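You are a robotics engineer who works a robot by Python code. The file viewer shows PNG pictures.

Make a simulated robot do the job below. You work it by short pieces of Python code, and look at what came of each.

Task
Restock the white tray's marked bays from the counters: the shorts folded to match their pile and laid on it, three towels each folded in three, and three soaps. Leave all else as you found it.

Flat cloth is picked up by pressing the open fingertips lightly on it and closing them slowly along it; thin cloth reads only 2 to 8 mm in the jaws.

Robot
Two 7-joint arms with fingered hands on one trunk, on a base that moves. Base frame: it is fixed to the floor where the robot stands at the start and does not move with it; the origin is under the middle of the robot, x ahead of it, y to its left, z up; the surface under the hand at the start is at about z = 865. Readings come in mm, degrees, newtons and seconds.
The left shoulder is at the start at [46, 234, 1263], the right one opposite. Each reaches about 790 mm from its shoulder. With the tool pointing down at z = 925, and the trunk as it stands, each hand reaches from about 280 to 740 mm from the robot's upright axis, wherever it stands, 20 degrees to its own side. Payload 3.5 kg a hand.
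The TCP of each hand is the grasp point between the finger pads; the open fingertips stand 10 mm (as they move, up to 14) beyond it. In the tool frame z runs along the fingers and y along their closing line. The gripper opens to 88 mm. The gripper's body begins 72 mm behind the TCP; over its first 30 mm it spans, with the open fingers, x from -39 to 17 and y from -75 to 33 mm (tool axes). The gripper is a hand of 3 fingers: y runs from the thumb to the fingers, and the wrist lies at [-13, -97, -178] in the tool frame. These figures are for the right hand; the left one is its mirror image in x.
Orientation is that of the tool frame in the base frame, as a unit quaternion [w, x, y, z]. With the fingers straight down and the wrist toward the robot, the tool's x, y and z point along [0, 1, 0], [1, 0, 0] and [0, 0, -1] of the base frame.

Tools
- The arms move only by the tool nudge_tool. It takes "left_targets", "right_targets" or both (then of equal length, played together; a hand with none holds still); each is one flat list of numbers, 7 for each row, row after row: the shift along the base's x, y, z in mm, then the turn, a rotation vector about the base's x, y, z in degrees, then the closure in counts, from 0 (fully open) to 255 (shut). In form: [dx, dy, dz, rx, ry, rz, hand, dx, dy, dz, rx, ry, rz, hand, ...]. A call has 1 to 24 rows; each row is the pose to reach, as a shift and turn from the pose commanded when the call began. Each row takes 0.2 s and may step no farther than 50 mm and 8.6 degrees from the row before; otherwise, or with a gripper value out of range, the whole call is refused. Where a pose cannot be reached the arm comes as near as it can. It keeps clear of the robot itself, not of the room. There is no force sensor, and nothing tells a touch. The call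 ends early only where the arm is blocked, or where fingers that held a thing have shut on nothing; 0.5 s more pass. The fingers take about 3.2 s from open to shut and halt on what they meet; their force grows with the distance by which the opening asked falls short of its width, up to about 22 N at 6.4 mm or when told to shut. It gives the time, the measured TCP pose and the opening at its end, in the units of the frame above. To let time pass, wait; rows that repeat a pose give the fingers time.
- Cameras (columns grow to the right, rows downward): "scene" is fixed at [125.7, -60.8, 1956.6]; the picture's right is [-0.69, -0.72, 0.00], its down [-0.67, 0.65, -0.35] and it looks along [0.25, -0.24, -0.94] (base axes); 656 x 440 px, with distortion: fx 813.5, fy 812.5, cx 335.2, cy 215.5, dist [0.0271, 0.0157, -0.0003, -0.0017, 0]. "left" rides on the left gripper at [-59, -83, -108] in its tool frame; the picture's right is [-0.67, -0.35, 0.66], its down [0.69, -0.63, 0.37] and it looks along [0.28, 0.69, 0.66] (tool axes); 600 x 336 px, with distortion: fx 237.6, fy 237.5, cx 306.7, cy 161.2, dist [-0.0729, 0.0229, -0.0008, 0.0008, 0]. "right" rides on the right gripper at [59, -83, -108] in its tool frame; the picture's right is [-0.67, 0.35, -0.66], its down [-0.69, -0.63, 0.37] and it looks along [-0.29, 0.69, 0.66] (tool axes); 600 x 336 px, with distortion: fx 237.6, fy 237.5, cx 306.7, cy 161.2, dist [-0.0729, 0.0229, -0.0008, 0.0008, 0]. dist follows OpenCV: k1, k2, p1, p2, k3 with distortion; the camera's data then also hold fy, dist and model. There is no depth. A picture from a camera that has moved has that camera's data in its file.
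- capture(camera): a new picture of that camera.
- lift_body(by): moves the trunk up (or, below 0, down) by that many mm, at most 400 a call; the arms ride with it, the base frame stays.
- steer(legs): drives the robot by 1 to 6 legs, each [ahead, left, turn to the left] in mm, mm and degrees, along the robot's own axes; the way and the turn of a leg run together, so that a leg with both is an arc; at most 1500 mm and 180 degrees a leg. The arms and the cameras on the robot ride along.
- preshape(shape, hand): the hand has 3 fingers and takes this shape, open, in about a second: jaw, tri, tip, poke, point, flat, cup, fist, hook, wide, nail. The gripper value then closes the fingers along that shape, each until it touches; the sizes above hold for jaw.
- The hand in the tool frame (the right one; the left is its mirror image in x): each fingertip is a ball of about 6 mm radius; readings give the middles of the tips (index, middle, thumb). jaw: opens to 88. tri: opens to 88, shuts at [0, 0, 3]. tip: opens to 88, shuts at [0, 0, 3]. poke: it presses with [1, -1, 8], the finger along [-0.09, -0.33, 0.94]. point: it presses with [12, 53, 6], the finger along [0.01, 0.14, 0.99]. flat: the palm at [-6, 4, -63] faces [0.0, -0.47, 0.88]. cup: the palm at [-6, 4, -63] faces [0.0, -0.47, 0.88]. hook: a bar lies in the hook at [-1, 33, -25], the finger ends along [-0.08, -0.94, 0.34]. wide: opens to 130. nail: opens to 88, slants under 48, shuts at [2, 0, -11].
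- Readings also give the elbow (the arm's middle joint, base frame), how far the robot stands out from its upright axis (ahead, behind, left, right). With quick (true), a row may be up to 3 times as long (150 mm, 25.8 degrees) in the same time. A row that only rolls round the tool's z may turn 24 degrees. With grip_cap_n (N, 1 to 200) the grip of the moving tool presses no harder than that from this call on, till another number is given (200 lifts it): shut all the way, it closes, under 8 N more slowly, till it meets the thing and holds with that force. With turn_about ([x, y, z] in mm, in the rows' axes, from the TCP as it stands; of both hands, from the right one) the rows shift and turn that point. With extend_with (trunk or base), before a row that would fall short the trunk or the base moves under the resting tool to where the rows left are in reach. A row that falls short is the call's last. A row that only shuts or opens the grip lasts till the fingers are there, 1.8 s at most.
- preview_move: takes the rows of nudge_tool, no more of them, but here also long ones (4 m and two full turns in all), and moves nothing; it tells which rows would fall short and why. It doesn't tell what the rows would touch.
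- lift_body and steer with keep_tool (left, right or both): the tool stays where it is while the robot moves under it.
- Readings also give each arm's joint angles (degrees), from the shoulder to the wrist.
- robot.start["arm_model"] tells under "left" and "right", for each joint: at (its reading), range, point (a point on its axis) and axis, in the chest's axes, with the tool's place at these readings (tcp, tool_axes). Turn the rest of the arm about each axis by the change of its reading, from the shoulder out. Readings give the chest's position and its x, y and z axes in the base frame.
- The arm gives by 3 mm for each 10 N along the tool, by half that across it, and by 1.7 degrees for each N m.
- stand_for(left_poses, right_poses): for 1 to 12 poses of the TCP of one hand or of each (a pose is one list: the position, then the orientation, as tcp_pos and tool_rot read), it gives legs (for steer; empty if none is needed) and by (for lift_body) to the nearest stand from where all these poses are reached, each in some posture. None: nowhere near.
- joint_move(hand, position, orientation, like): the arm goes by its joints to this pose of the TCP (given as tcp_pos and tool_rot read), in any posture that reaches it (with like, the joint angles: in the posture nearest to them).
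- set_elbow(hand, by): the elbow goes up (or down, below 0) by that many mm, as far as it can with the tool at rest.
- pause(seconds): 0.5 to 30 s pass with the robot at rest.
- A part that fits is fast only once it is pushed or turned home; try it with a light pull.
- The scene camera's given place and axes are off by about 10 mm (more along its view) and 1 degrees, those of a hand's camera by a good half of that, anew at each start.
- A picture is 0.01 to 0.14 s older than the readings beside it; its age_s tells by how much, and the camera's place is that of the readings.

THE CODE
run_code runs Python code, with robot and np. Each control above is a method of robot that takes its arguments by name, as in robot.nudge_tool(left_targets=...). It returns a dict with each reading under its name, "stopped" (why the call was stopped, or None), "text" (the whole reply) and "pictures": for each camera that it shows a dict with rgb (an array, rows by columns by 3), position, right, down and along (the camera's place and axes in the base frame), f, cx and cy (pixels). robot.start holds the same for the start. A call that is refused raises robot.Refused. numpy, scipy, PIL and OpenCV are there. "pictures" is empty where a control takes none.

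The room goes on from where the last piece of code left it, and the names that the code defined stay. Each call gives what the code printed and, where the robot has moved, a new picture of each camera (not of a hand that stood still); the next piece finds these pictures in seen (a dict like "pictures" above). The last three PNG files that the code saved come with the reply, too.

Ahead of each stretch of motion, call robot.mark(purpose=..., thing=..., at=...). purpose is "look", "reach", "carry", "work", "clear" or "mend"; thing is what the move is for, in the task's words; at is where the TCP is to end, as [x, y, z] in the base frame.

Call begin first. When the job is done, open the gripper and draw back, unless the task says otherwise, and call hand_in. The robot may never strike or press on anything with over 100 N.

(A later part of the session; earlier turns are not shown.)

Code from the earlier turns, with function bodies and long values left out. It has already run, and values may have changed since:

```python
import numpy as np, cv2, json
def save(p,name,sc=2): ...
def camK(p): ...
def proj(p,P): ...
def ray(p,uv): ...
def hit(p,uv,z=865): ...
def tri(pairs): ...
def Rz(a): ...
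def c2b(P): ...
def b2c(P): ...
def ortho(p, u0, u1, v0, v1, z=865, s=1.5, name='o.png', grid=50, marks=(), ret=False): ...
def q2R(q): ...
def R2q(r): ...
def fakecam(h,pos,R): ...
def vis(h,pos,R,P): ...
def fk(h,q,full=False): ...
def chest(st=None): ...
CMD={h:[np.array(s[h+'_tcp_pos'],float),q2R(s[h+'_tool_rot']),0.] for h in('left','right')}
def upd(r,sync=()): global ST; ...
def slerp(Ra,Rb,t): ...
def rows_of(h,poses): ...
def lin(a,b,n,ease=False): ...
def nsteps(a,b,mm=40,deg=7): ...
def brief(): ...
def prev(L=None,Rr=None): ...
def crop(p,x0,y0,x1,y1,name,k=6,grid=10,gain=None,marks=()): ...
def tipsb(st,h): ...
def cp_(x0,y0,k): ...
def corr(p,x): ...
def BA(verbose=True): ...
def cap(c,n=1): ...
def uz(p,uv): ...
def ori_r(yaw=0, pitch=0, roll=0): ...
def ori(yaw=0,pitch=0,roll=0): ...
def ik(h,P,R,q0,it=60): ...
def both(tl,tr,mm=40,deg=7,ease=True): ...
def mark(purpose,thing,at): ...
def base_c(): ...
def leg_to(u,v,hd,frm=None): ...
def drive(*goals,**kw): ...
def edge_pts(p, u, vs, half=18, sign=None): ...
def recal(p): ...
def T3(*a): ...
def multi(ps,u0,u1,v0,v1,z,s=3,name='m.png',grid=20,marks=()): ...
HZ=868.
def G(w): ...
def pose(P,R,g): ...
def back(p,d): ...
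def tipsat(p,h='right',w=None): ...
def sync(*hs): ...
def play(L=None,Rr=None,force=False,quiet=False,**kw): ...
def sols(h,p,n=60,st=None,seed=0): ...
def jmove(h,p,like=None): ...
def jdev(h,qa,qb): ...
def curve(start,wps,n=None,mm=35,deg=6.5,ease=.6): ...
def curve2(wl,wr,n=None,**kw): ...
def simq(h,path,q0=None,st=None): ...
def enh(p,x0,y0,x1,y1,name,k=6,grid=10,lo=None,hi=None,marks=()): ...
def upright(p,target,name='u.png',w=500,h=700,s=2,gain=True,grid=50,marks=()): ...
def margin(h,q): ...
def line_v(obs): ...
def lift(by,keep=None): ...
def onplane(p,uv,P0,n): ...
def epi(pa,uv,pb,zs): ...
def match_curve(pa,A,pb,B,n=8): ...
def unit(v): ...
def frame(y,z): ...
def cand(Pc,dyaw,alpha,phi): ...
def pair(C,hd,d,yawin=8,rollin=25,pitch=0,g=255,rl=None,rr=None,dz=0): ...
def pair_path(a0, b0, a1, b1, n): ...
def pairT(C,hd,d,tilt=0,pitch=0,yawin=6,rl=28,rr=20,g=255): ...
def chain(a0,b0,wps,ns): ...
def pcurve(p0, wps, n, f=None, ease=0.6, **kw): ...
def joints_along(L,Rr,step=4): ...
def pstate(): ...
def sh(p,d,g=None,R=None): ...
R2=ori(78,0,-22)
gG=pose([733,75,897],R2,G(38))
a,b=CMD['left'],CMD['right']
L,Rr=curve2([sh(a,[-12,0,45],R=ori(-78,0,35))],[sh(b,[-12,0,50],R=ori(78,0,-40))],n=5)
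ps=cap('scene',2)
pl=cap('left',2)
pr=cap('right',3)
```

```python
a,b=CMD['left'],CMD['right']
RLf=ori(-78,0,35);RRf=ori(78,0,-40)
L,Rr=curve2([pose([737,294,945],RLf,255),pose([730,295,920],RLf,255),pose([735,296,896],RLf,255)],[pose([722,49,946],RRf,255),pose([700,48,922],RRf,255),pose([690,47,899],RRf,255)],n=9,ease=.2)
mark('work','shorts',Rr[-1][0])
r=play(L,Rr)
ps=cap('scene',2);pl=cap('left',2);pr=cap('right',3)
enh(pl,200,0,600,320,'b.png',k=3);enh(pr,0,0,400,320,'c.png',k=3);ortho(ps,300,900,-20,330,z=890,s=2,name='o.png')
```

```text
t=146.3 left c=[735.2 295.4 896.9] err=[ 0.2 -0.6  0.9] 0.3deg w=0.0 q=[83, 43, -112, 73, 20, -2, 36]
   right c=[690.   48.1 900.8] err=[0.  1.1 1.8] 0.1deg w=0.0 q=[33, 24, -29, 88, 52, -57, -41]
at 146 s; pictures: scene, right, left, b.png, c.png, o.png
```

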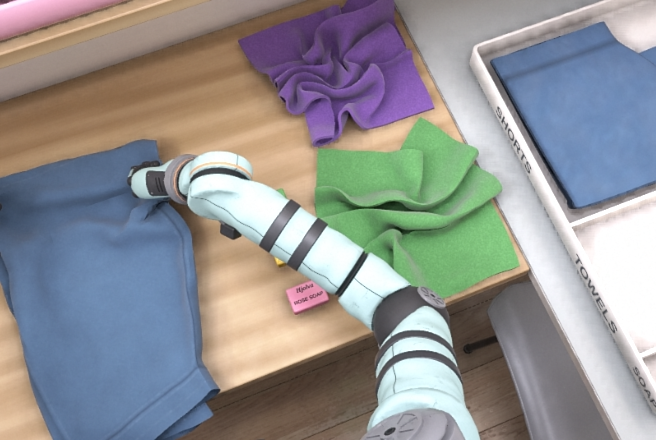

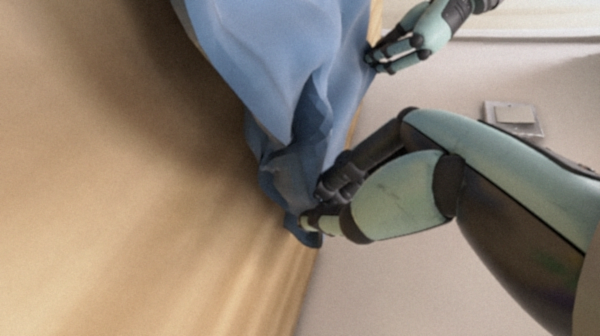

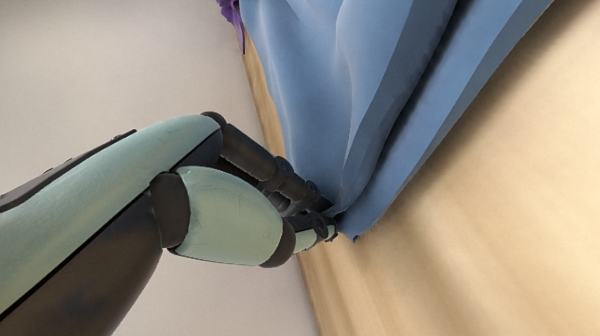

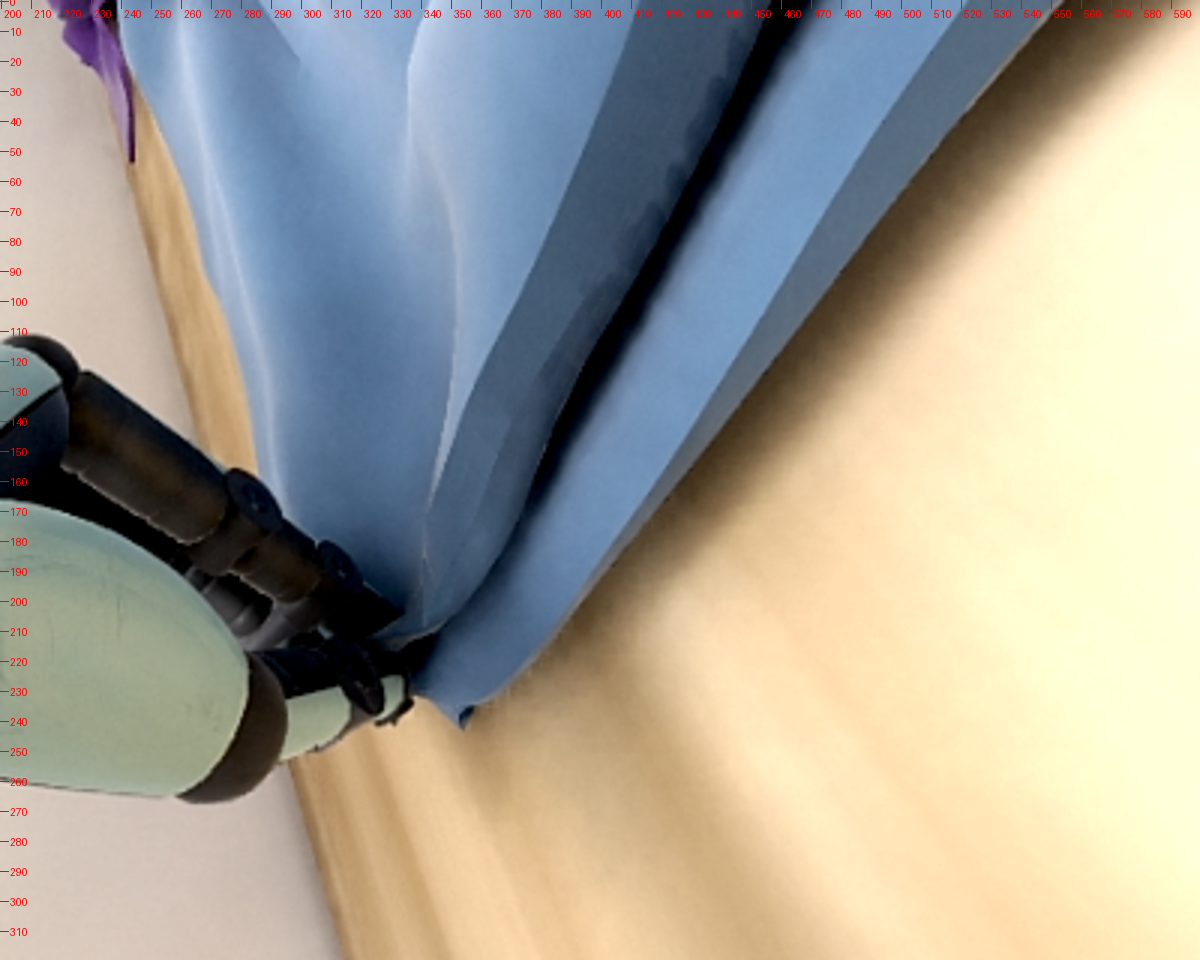

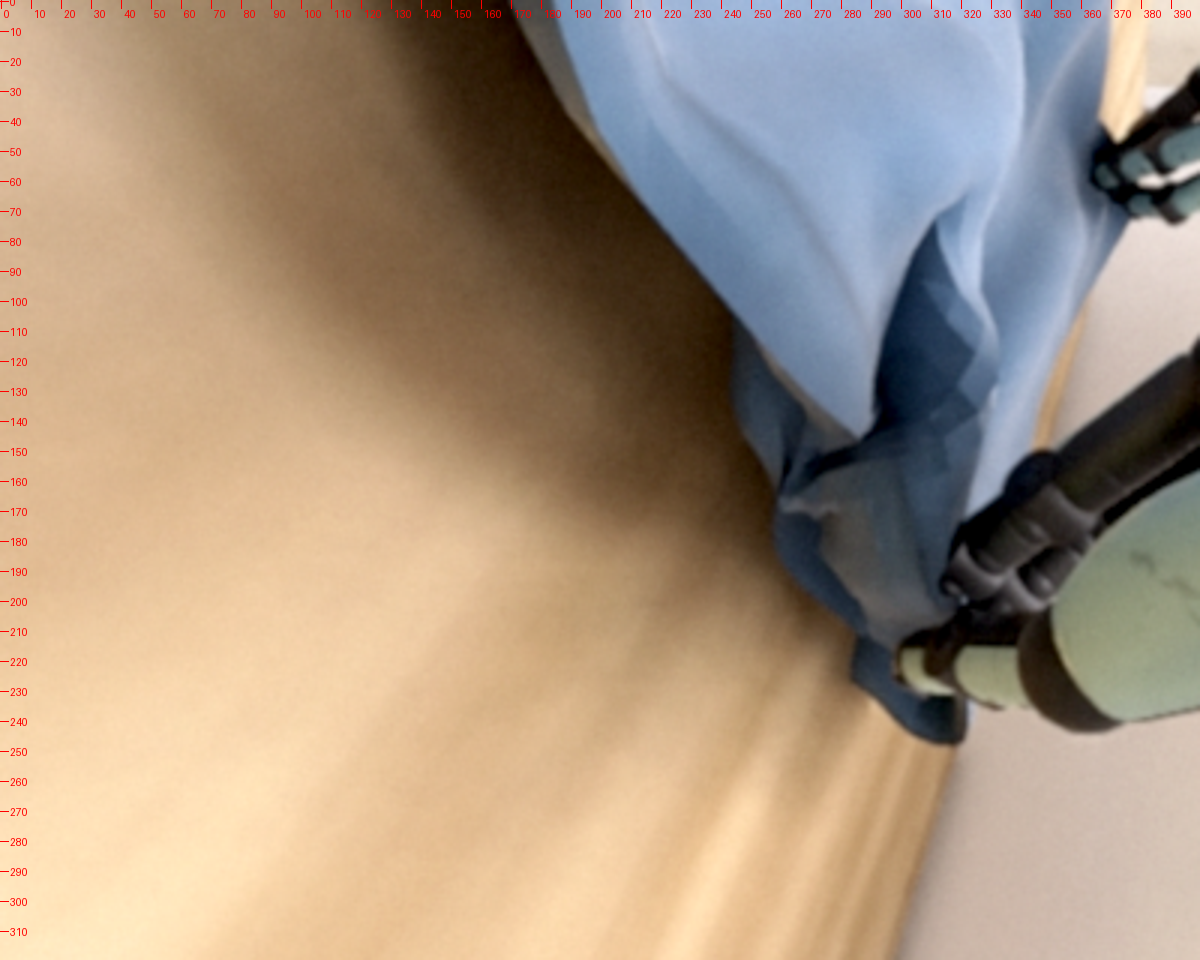

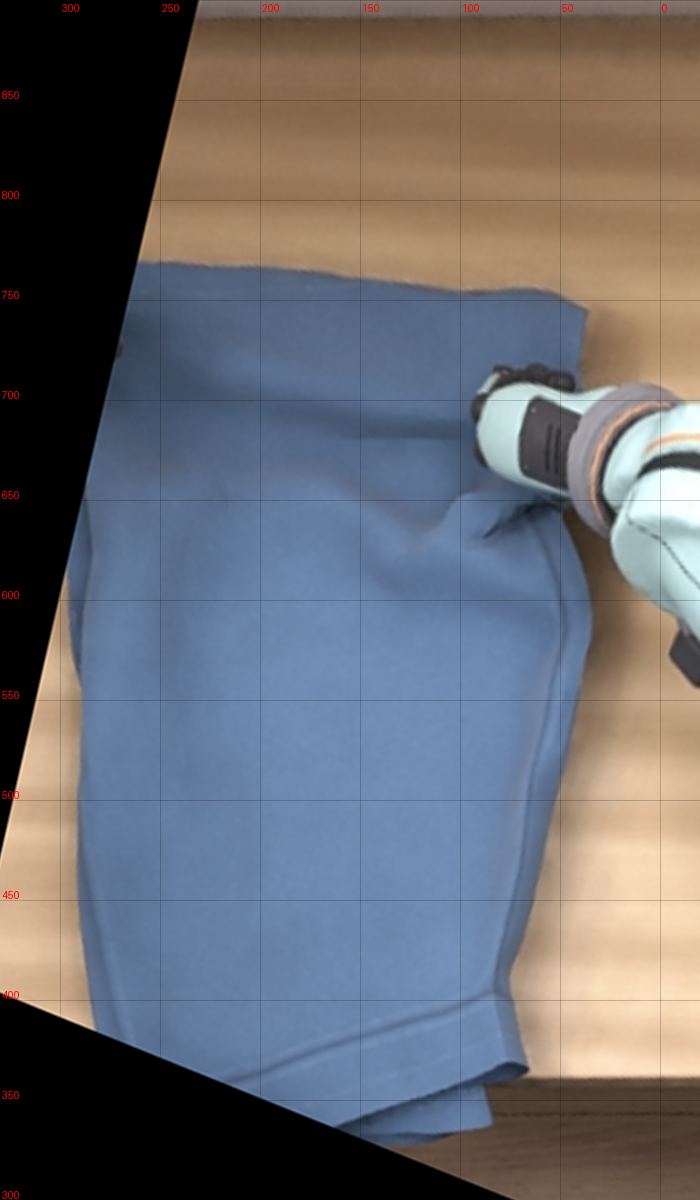

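```python
a,b=CMD['left'],CMD['right'];g=G(22)
mark('clear','shorts',c2b([600,300,1020]))
play([sh(a,[0,0,0],g)],[sh(b,[0,0,0],g)],quiet=True)
tl=pose([590,300,1030],ori(-40,10,0),G(45));tr=pose([570,50,1010],ori(65,0,-15),G(40))
L,Rr=curve2([sh(a,[-12,0,45],g),tl],[sh(b,[-12,0,45],g),tr],n=9)
r=play(L,Rr)
def drive(*goals,**kw):
    legs=[];f=base_c()
    for g in goals: legs.append(leg_to(*g,frm=f));f=g
    r=robot.steer(legs=legs,**kw);upd(r);st=r['stopped']
    upd(robot.pause(seconds=0.5),('left','right'))
    print('drive',np.round(legs).tolist(),'->',np.round(base_c(),1),st);print(brief());return r
mark('reach','shorts',c2b([385,75,897]))
drive((-70,170,0))
ps=cap('scene',2);pl=cap('left',3);pr=cap('right',4)
save(pl,'a.png',2.5);save(pr,'b.png',2.5);ortho(ps,300,900,-20,330,z=890,s=2,name='o.png')
```

```text
t=150.7 left c=[ 590.3  299.7 1030.5] err=[ 0.3 -0.3  0.5] 0.6deg w=43.5 q=[100, 71, -113, 119, 46, -24, 74]
   right c=[ 569.8   50.4 1010.6] err=[-0.2  0.4  0.6] 0.3deg w=38.2 q=[36, 31, -25, 117, 78, -103, 16]
drive [[-185.0, 18.0, 0.0]] -> [-74.2 163.9  -0.3] None
t=153.2 left c=[ 404.1  317.2 1030.7] err=[0. 0. 0.] 0.0deg w=43.5 q=[100, 71, -113, 119, 46, -24, 74]
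   right c=[ 382.6   67.7 1010.6] err=[0. 0. 0.] 0.0deg w=38.2 q=[36, 31, -25, 117, 78, -103, 16]
at 153 s; pictures: scene, right, left, a.png, b.png, o.png
```

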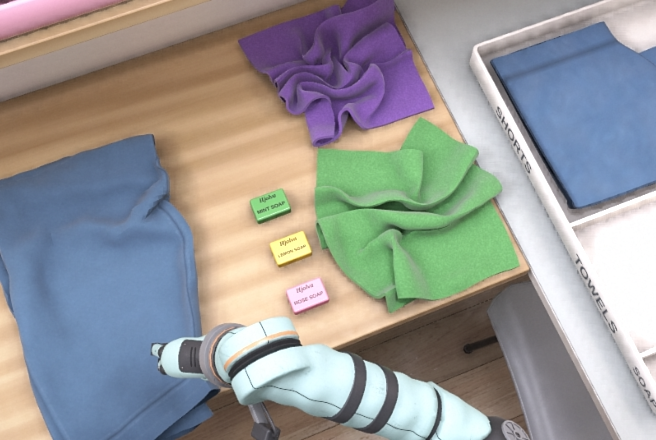

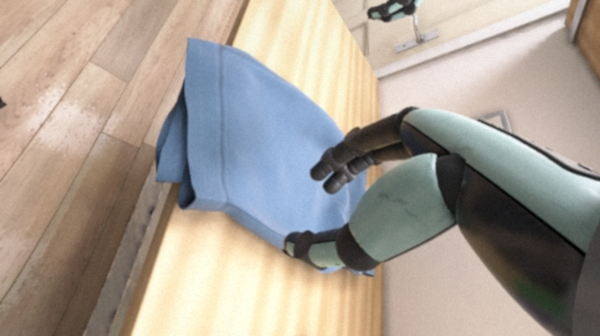

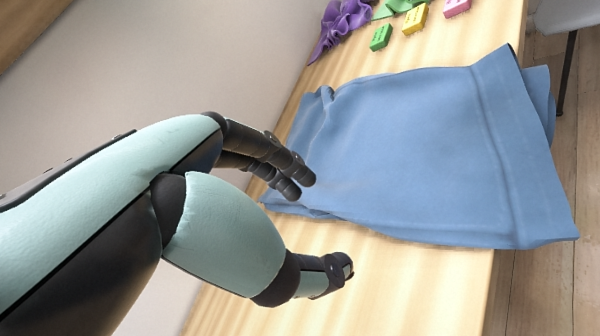

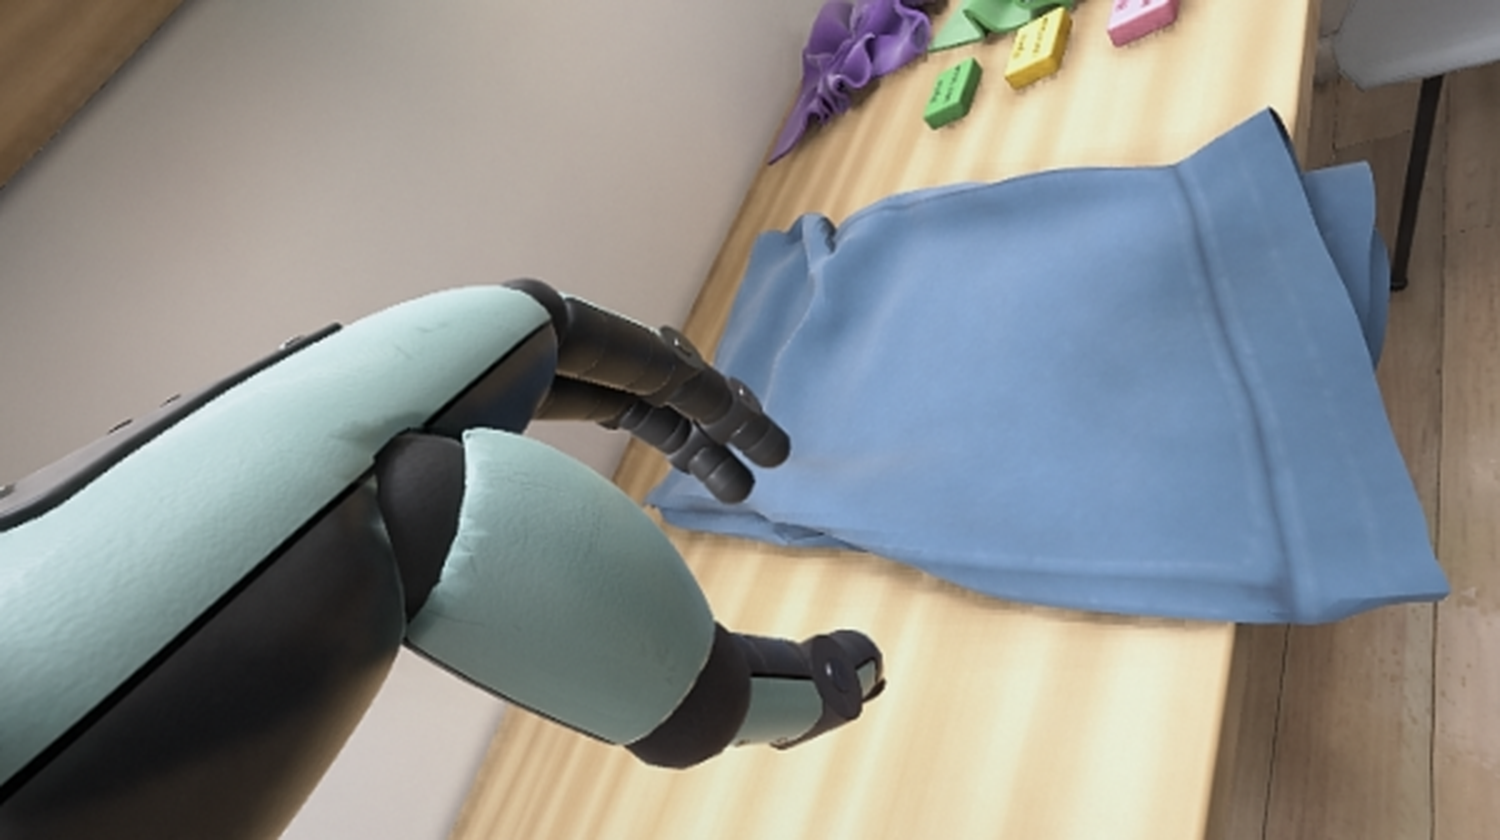

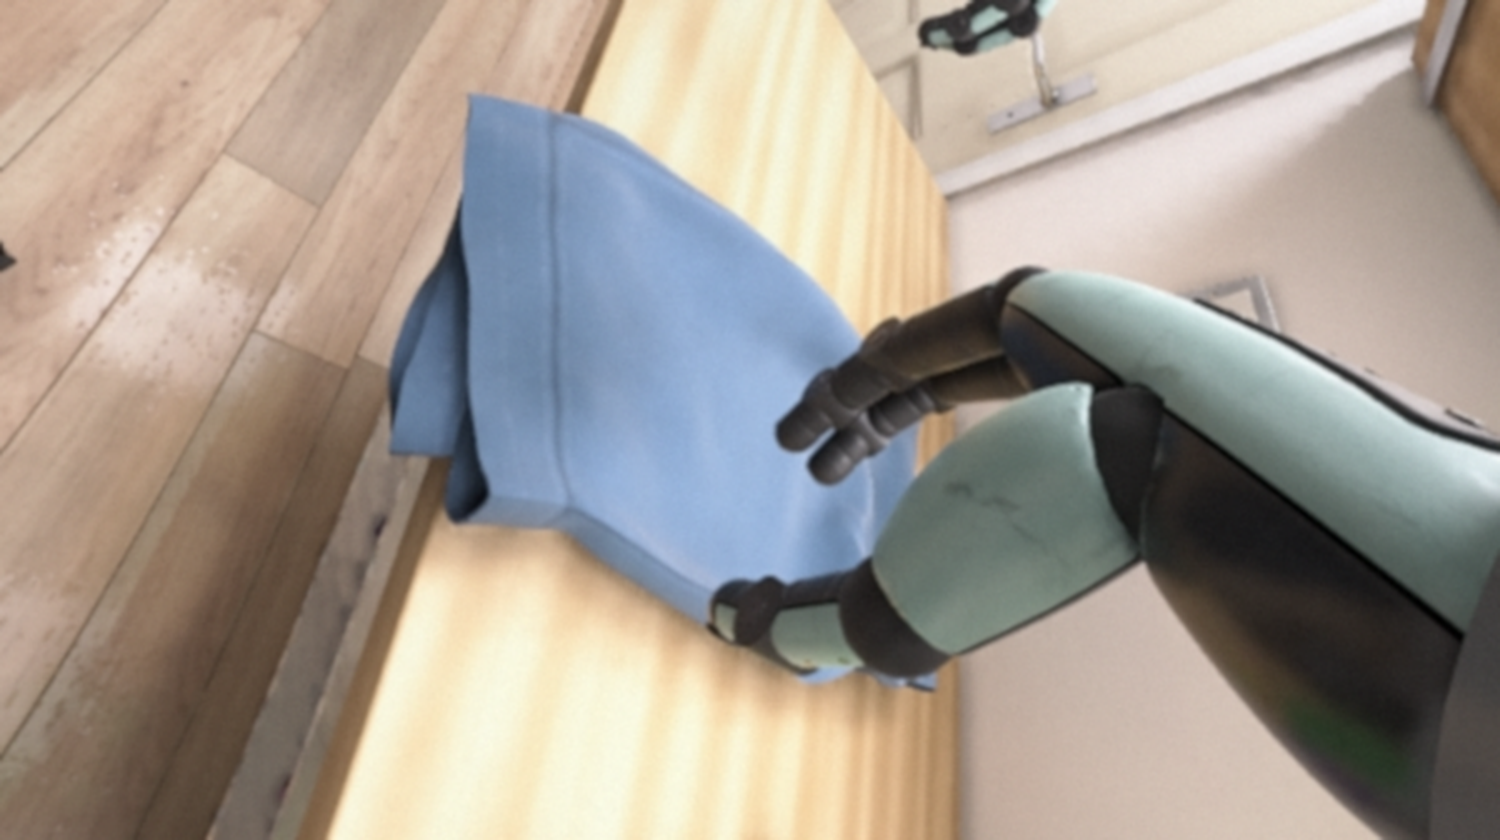

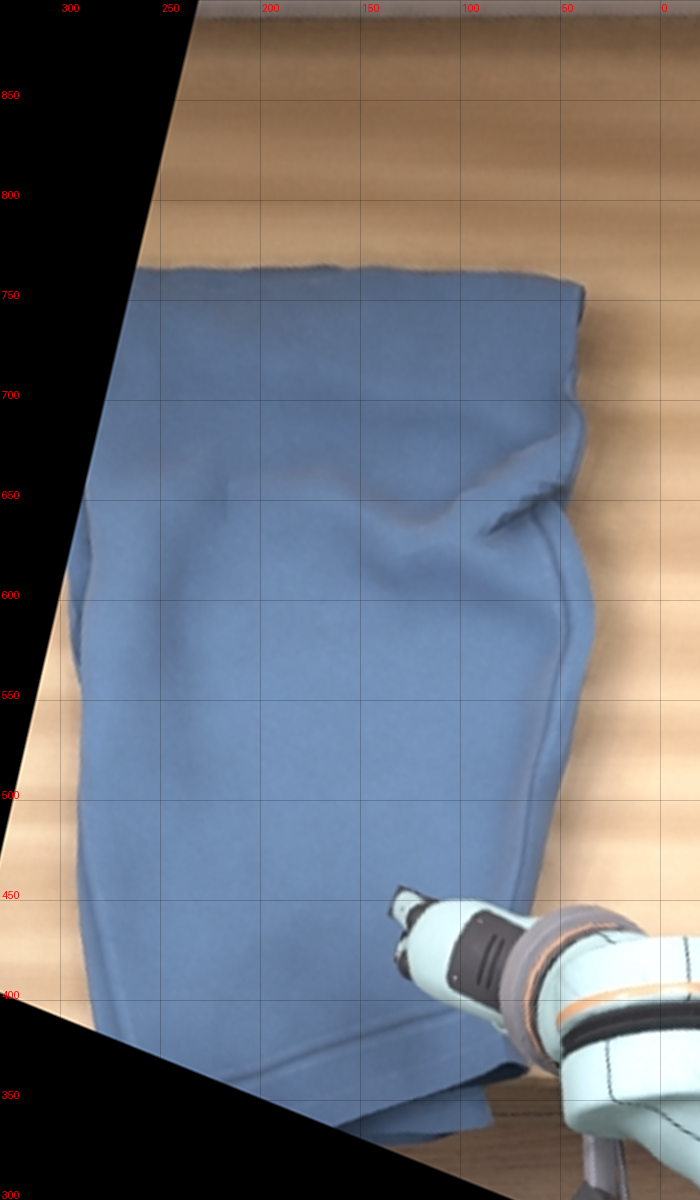

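```python
print('centre corner',T3((pl,(579,238)),(pr,(188,38))))
print('centre band line',T3((pl,(518,249)),(pr,(221,45))))
print('top outer corner',T3((pl,(508,43)),(pr,(195,198))))
print('top outer band line',T3((pl,(470,66)),(pr,(228,200))))
print('low corner',T3((pl,(547,65)),(pr,(156,181))))
c,v=ray(pr,(182,209));print([b2c(c+v[0]*t).round() for t in(225,235,245,255)])
print('table edge',b2c(hit(pl,[(492,250),(479,335),(523,10)],HZ)),b2c(hit(pr,[(233,45),(131,335),(250,0)],HZ)))
```

```text
centre corner (array([317.7, 256.1, 854.9]), array([1.1, 1.1]))
centre band line (array([350.9, 275.5, 863. ]), array([2.2, 2.2]))
top outer corner (array([366. ,  76.1, 900.3]), array([0.6, 0.6]))
top outer band line (array([402.3,  86.3, 893.3]), array([1.1, 1.1]))
low corner (array([341.4,  86.7, 867.3]), array([2., 2.]))
[array([363.,  66., 892.]), array([367.,  67., 883.]), array([371.,  69., 874.]), array([375.,  70., 865.])]
table edge [[364.6 282.3 868. ]
 [364.3 348.7 868. ]
 [363.6 -10.6 868. ]] [[365.4 285.5 868. ]
 [366.3 -30.6 868. ]
 [364.1 385.6 868. ]]
at 153 s; pictures: none, as the robot has not moved
```

```python
R2=ori(78,0,-20)
gH=pose([382,80,889],R2,G(36))
gL=pairT([332,178,857],0,140,pitch=75,yawin=4,rl=15,rr=15,g=G(58))[0]
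print(b2c(gL[0]))
L,Rr=curve2([pose([315,300,965],ori(-20,40,-10),G(55)),back(gL,70)],[back(gH,40),gH],n=15)
print(prev(L+[gL],Rr+[gH]));joints_along(L,Rr,5)
mark('reach','shorts',gH[0])
r=play(L,Rr)
r=play(Rr=[(gH[0],R2,255)]*2)
pl=cap('left',3);pr=cap('right',3)
crop(pl,220,60,560,336,'a.png',k=4,marks=proj(pl,np.r_[tipsat(gL,'left'),[gL[0]]]));enh(pr,130,20,400,300,'b.png',k=4)
```

```text
[332. 248. 857.]
every row is in reach
l 4 [ 60  74 -86 135   4 -52 112] 0 tcp [349. 310. 997.] elb [ 135.  659. 1223.] wr [ 211.  406. 1110.]
l 9 [ 27  55 -84 125 -47 -80 138] 0 tcp [292. 288. 933.] elb [  73.  630. 1069.] wr [109. 367. 960.]
l 14 [ 17  37 -85  96 -72 -98 156] 0 tcp [267. 266. 876.] elb [ 35. 563. 993.] wr [ 78. 330. 831.]
r 4 [ 31  29 -27 116  73 -96   4] 0 tcp [372.  78. 975.] elb [ 126. -189. 1020.] wr [ 302.   -1. 1147.]
r 9 [ 26  27 -29 112  68 -86 -13] 0 tcp [369.  83. 923.] elb [ 102. -183. 1002.] wr [ 300.    2. 1098.]
r 14 [ 24  26 -29 105  66 -80 -21] 0 tcp [382.  80. 889.] elb [  92. -180.  995.] wr [ 313.   -8. 1059.]
t=156.6 left c=[266.2 265.9 876. ] err=[-0.8 -0.2  0.3] 0.1deg w=56.2 q=[18, 37, -85, 96, -71, -98, 156]
   right c=[381.5  79.9 889. ] err=[-0.5 -0.1  0. ] 0.2deg w=36.5 q=[25, 26, -30, 105, 66, -80, -20]
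t=159.0 left c=[266.5 266.3 876.2] err=[-0.5  0.2  0.5] 0.2deg w=56.2 q=[18, 38, -86, 96, -71, -98, 156]
   right c=[381.6  79.8 889.2] err=[-0.4 -0.2  0.2] 0.2deg w=0.0 q=[25, 26, -30, 105, 66, -80, -20]
at 159 s; pictures: scene, right, left, a.png, b.png
```

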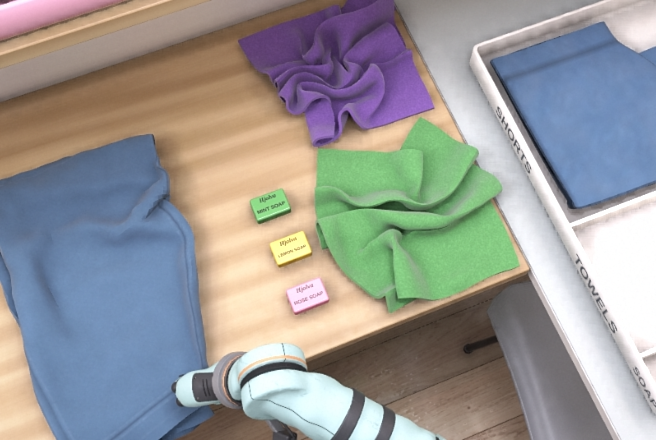

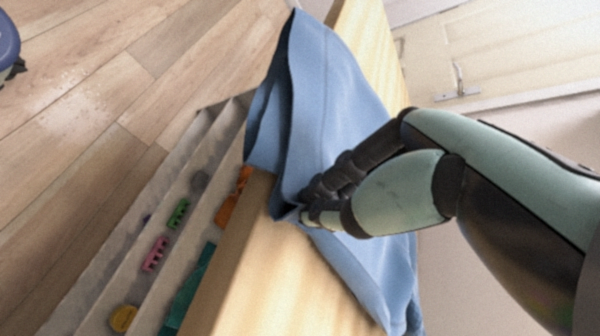

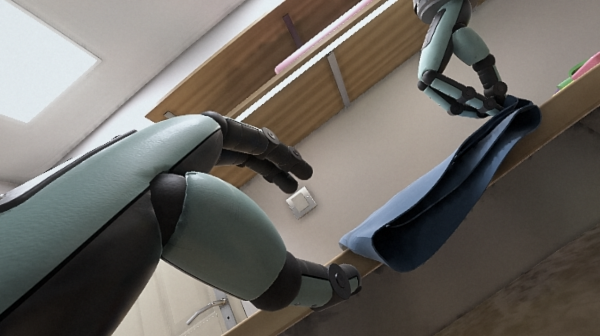

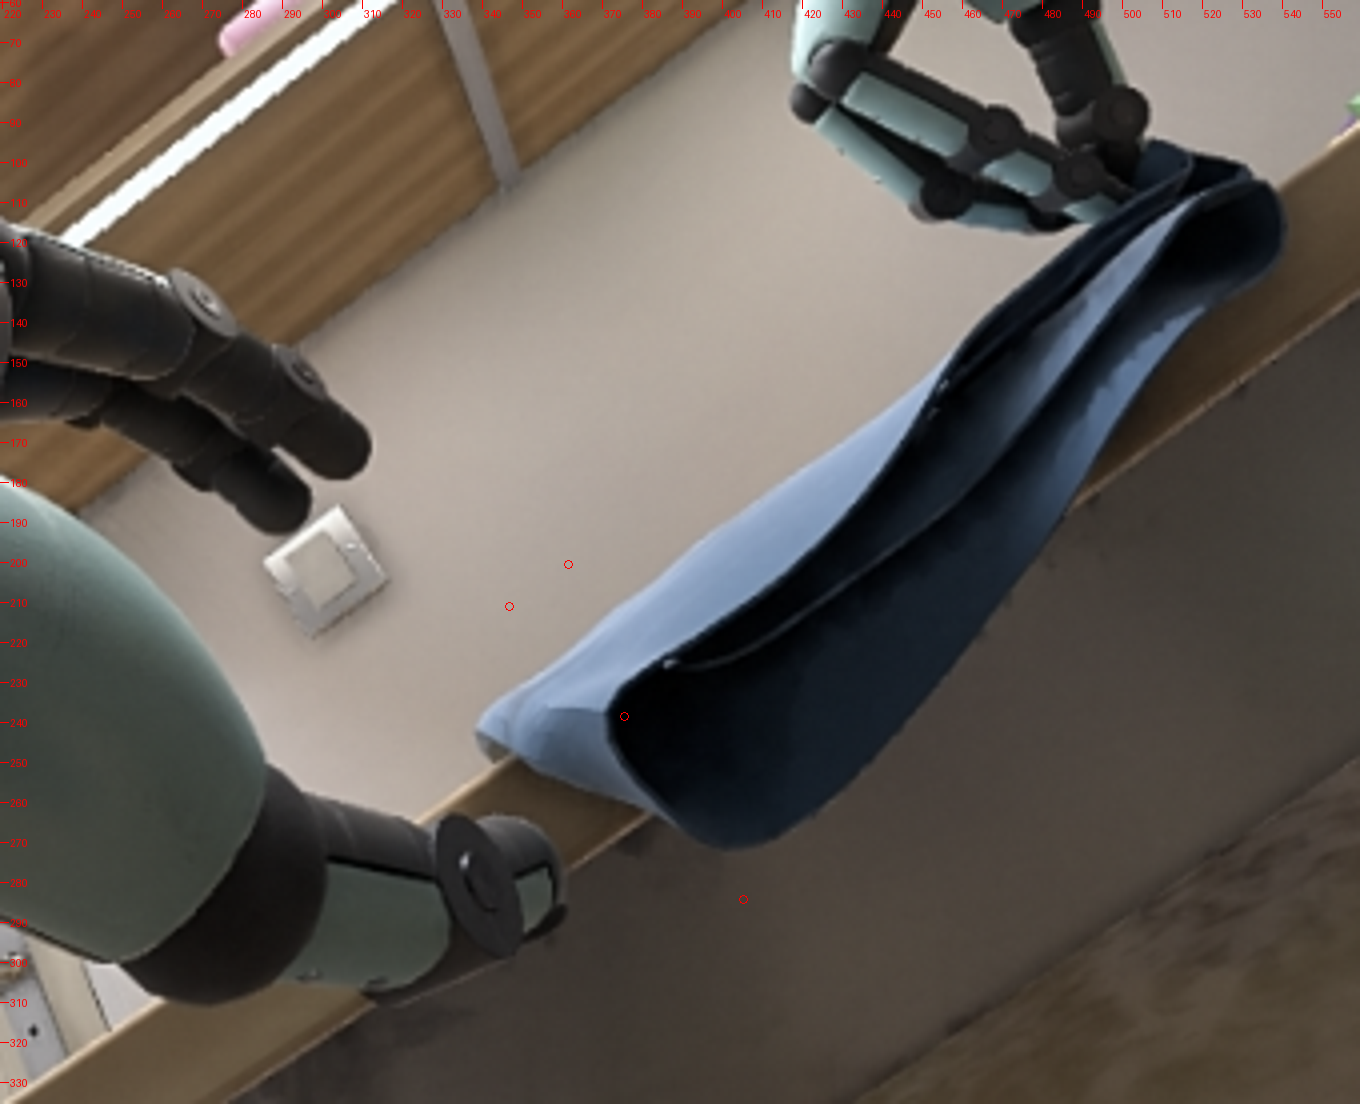

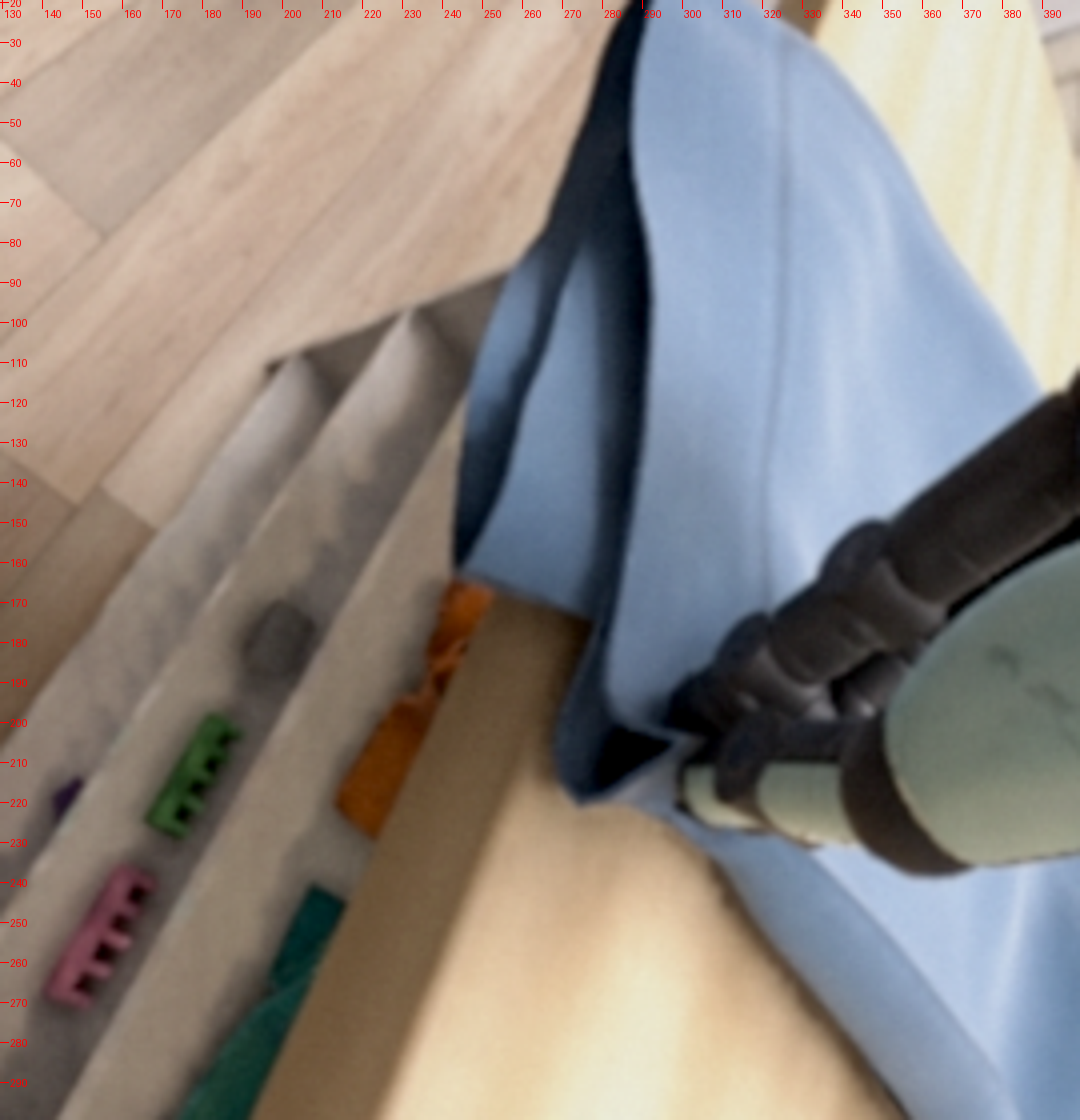

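```python
eu=c2b([1,0,0])
for uv in[(372,235),(386,225),(403,271),(420,207),(425,213),(430,255),(455,148),(470,178),(480,198)]:
    print(uv,[b2c(onplane(pl,[uv],c2b([u,0,0]),eu)[0]).round().astype(int).tolist() for u in(318,330,342)])
print(T3((pl,(372,235)),(pr,(294,9))))
```

```text
(372, 235) [[318, 248, 859], [330, 249, 860], [342, 249, 862]]
(386, 225) [[318, 236, 859], [330, 236, 860], [342, 235, 862]]
(403, 271) [[318, 246, 830], [330, 246, 829], [342, 246, 829]]
(420, 207) [[318, 211, 855], [330, 209, 857], [342, 206, 858]]
(425, 213) [[318, 211, 851], [330, 209, 851], [342, 206, 852]]
(430, 255) [[318, 226, 829], [330, 225, 828], [342, 224, 827]]
(455, 148) [[318, 165, 873], [330, 159, 875], [342, 154, 877]]
(470, 178) [[318, 173, 851], [330, 168, 852], [342, 163, 853]]
(480, 198) [[318, 178, 838], [330, 174, 838], [342, 169, 838]]
(array([317.4, 247.7, 857.8]), array([1.3, 1.3]))
at 159 s; pictures: none, as the robot has not moved
```

```python
import inspect
brief()
```

```text
at 159 s; pictures: none, as the robot has not moved
```

```python
print(brief())
sc=cap('scene',3);cl=cap('left',3);cr=cap('right',3)
save(sc,'a.png',2);save(cl,'b.png',2.2);save(cr,'c.png',2.2)
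```

```text
t=159.0 left c=[266.5 266.3 876.2] err=[-0.5  0.2  0.5] 0.2deg w=56.2 q=[18, 38, -86, 96, -71, -98, 156]
   right c=[381.6  79.8 889.2] err=[-0.4 -0.2  0.2] 0.2deg w=0.0 q=[25, 26, -30, 105, 66, -80, -20]
at 159 s; pictures: a.png, b.png, c.png
```

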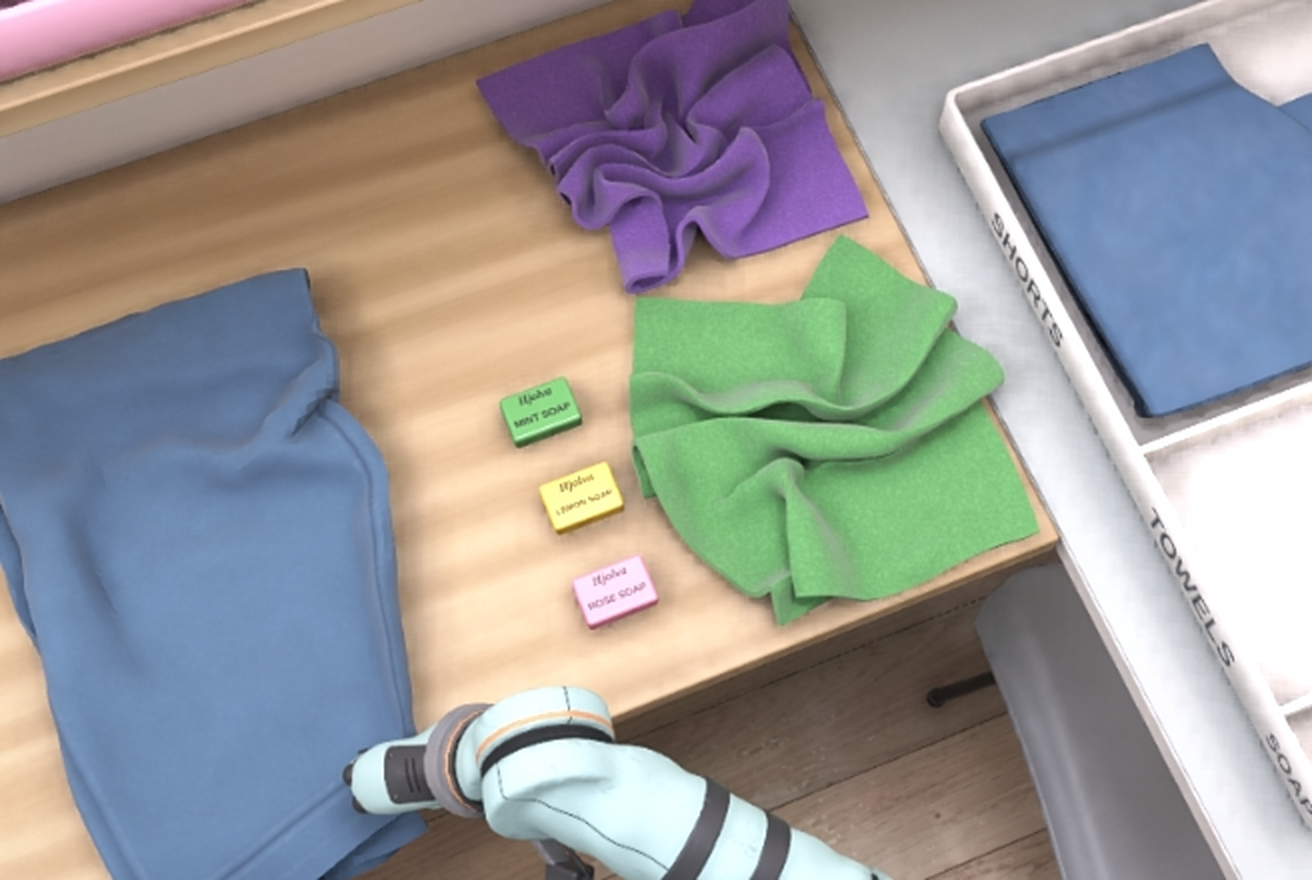

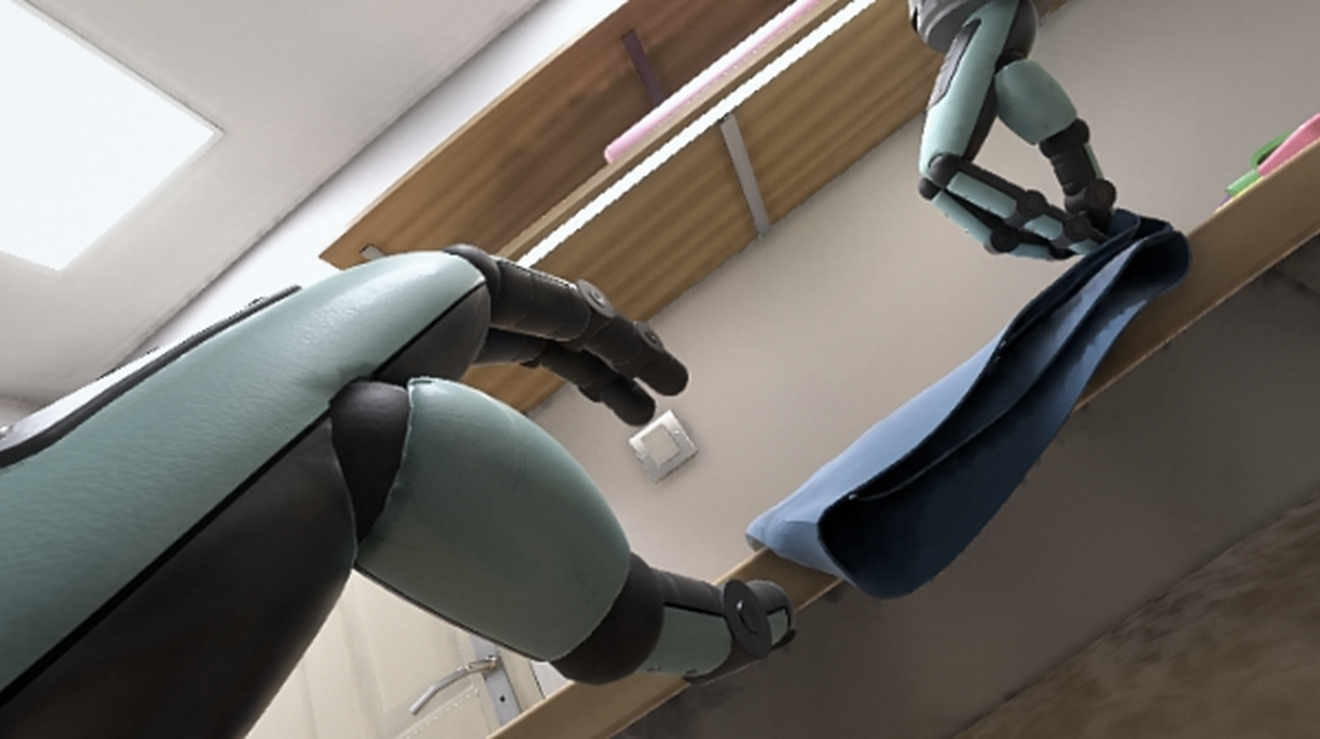

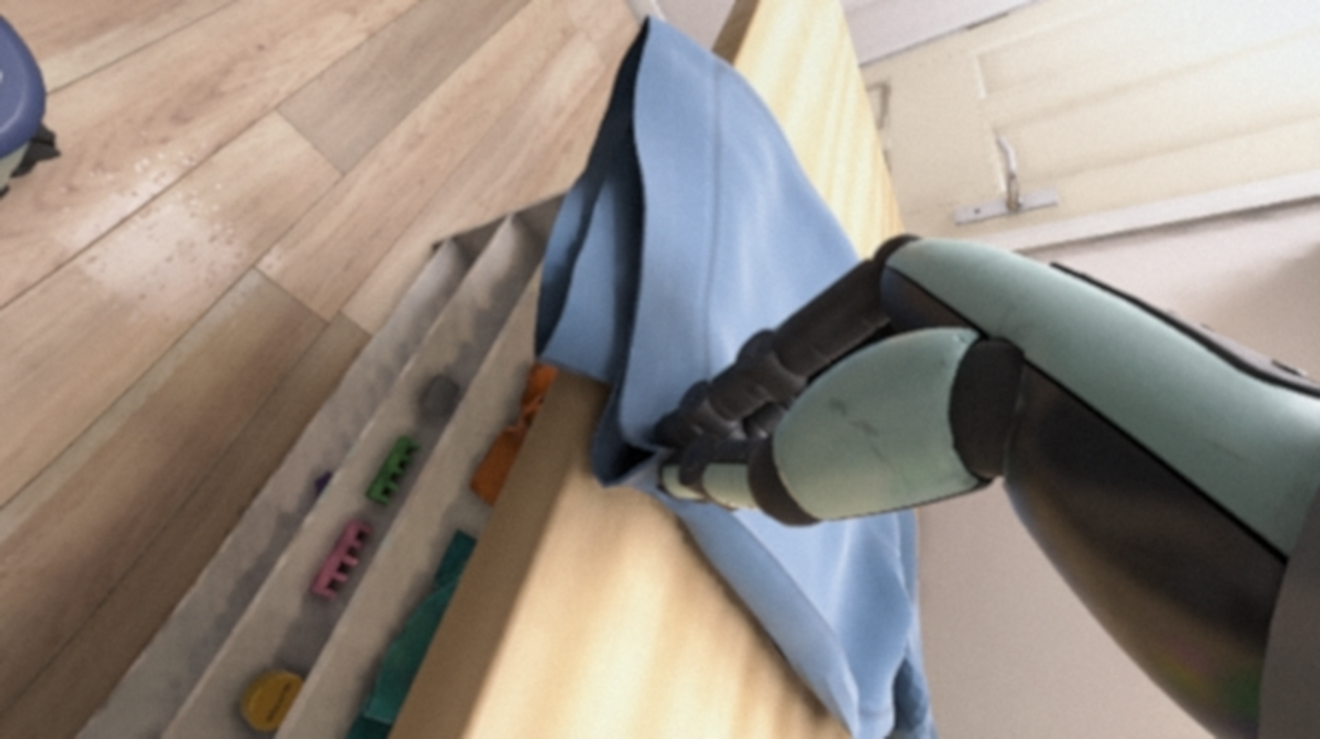

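```python
gL=pairT([337,152,849],0,140,pitch=75,yawin=4,rl=15,rr=15,g=G(62))[0]
print(b2c(gL[0]), [np.round(b2c(t)) for t in tipsat(gL,'left')])
pre=back(gL,38)
rp=sh(CMD['right'],[-31,8,-3])
L,Rr=curve2([pre,gL],[sh(CMD['right'],[-16,4,-1]),rp],n=7)
print(prev(L,Rr))
mark('reach','shorts waistband, centre',gL[0])
r=play(L,Rr)
sc=cap('scene',3);cl=cap('left',3);cr=cap('right',3)
save(sc,'a.png',2);save(cl,'b.png',2.2);save(cr,'c.png',2.2)
```

```text
[337. 222. 849.] [array([347., 213., 880.]), array([351., 228., 882.]), array([330., 224., 815.])]
every row is in reach
t=160.8 left c=[336.6 221.5 849. ] err=[-0.4 -0.5  0. ] 0.3deg w=60.8 q=[24, 26, -83, 78, -69, -94, 161]
   right c=[350.8  87.8 885.8] err=[-0.2 -0.2 -0.2] 0.1deg w=0.0 q=[21, 26, -32, 111, 62, -81, -16]
at 161 s; pictures: scene, right, left, a.png, b.png, c.png
```

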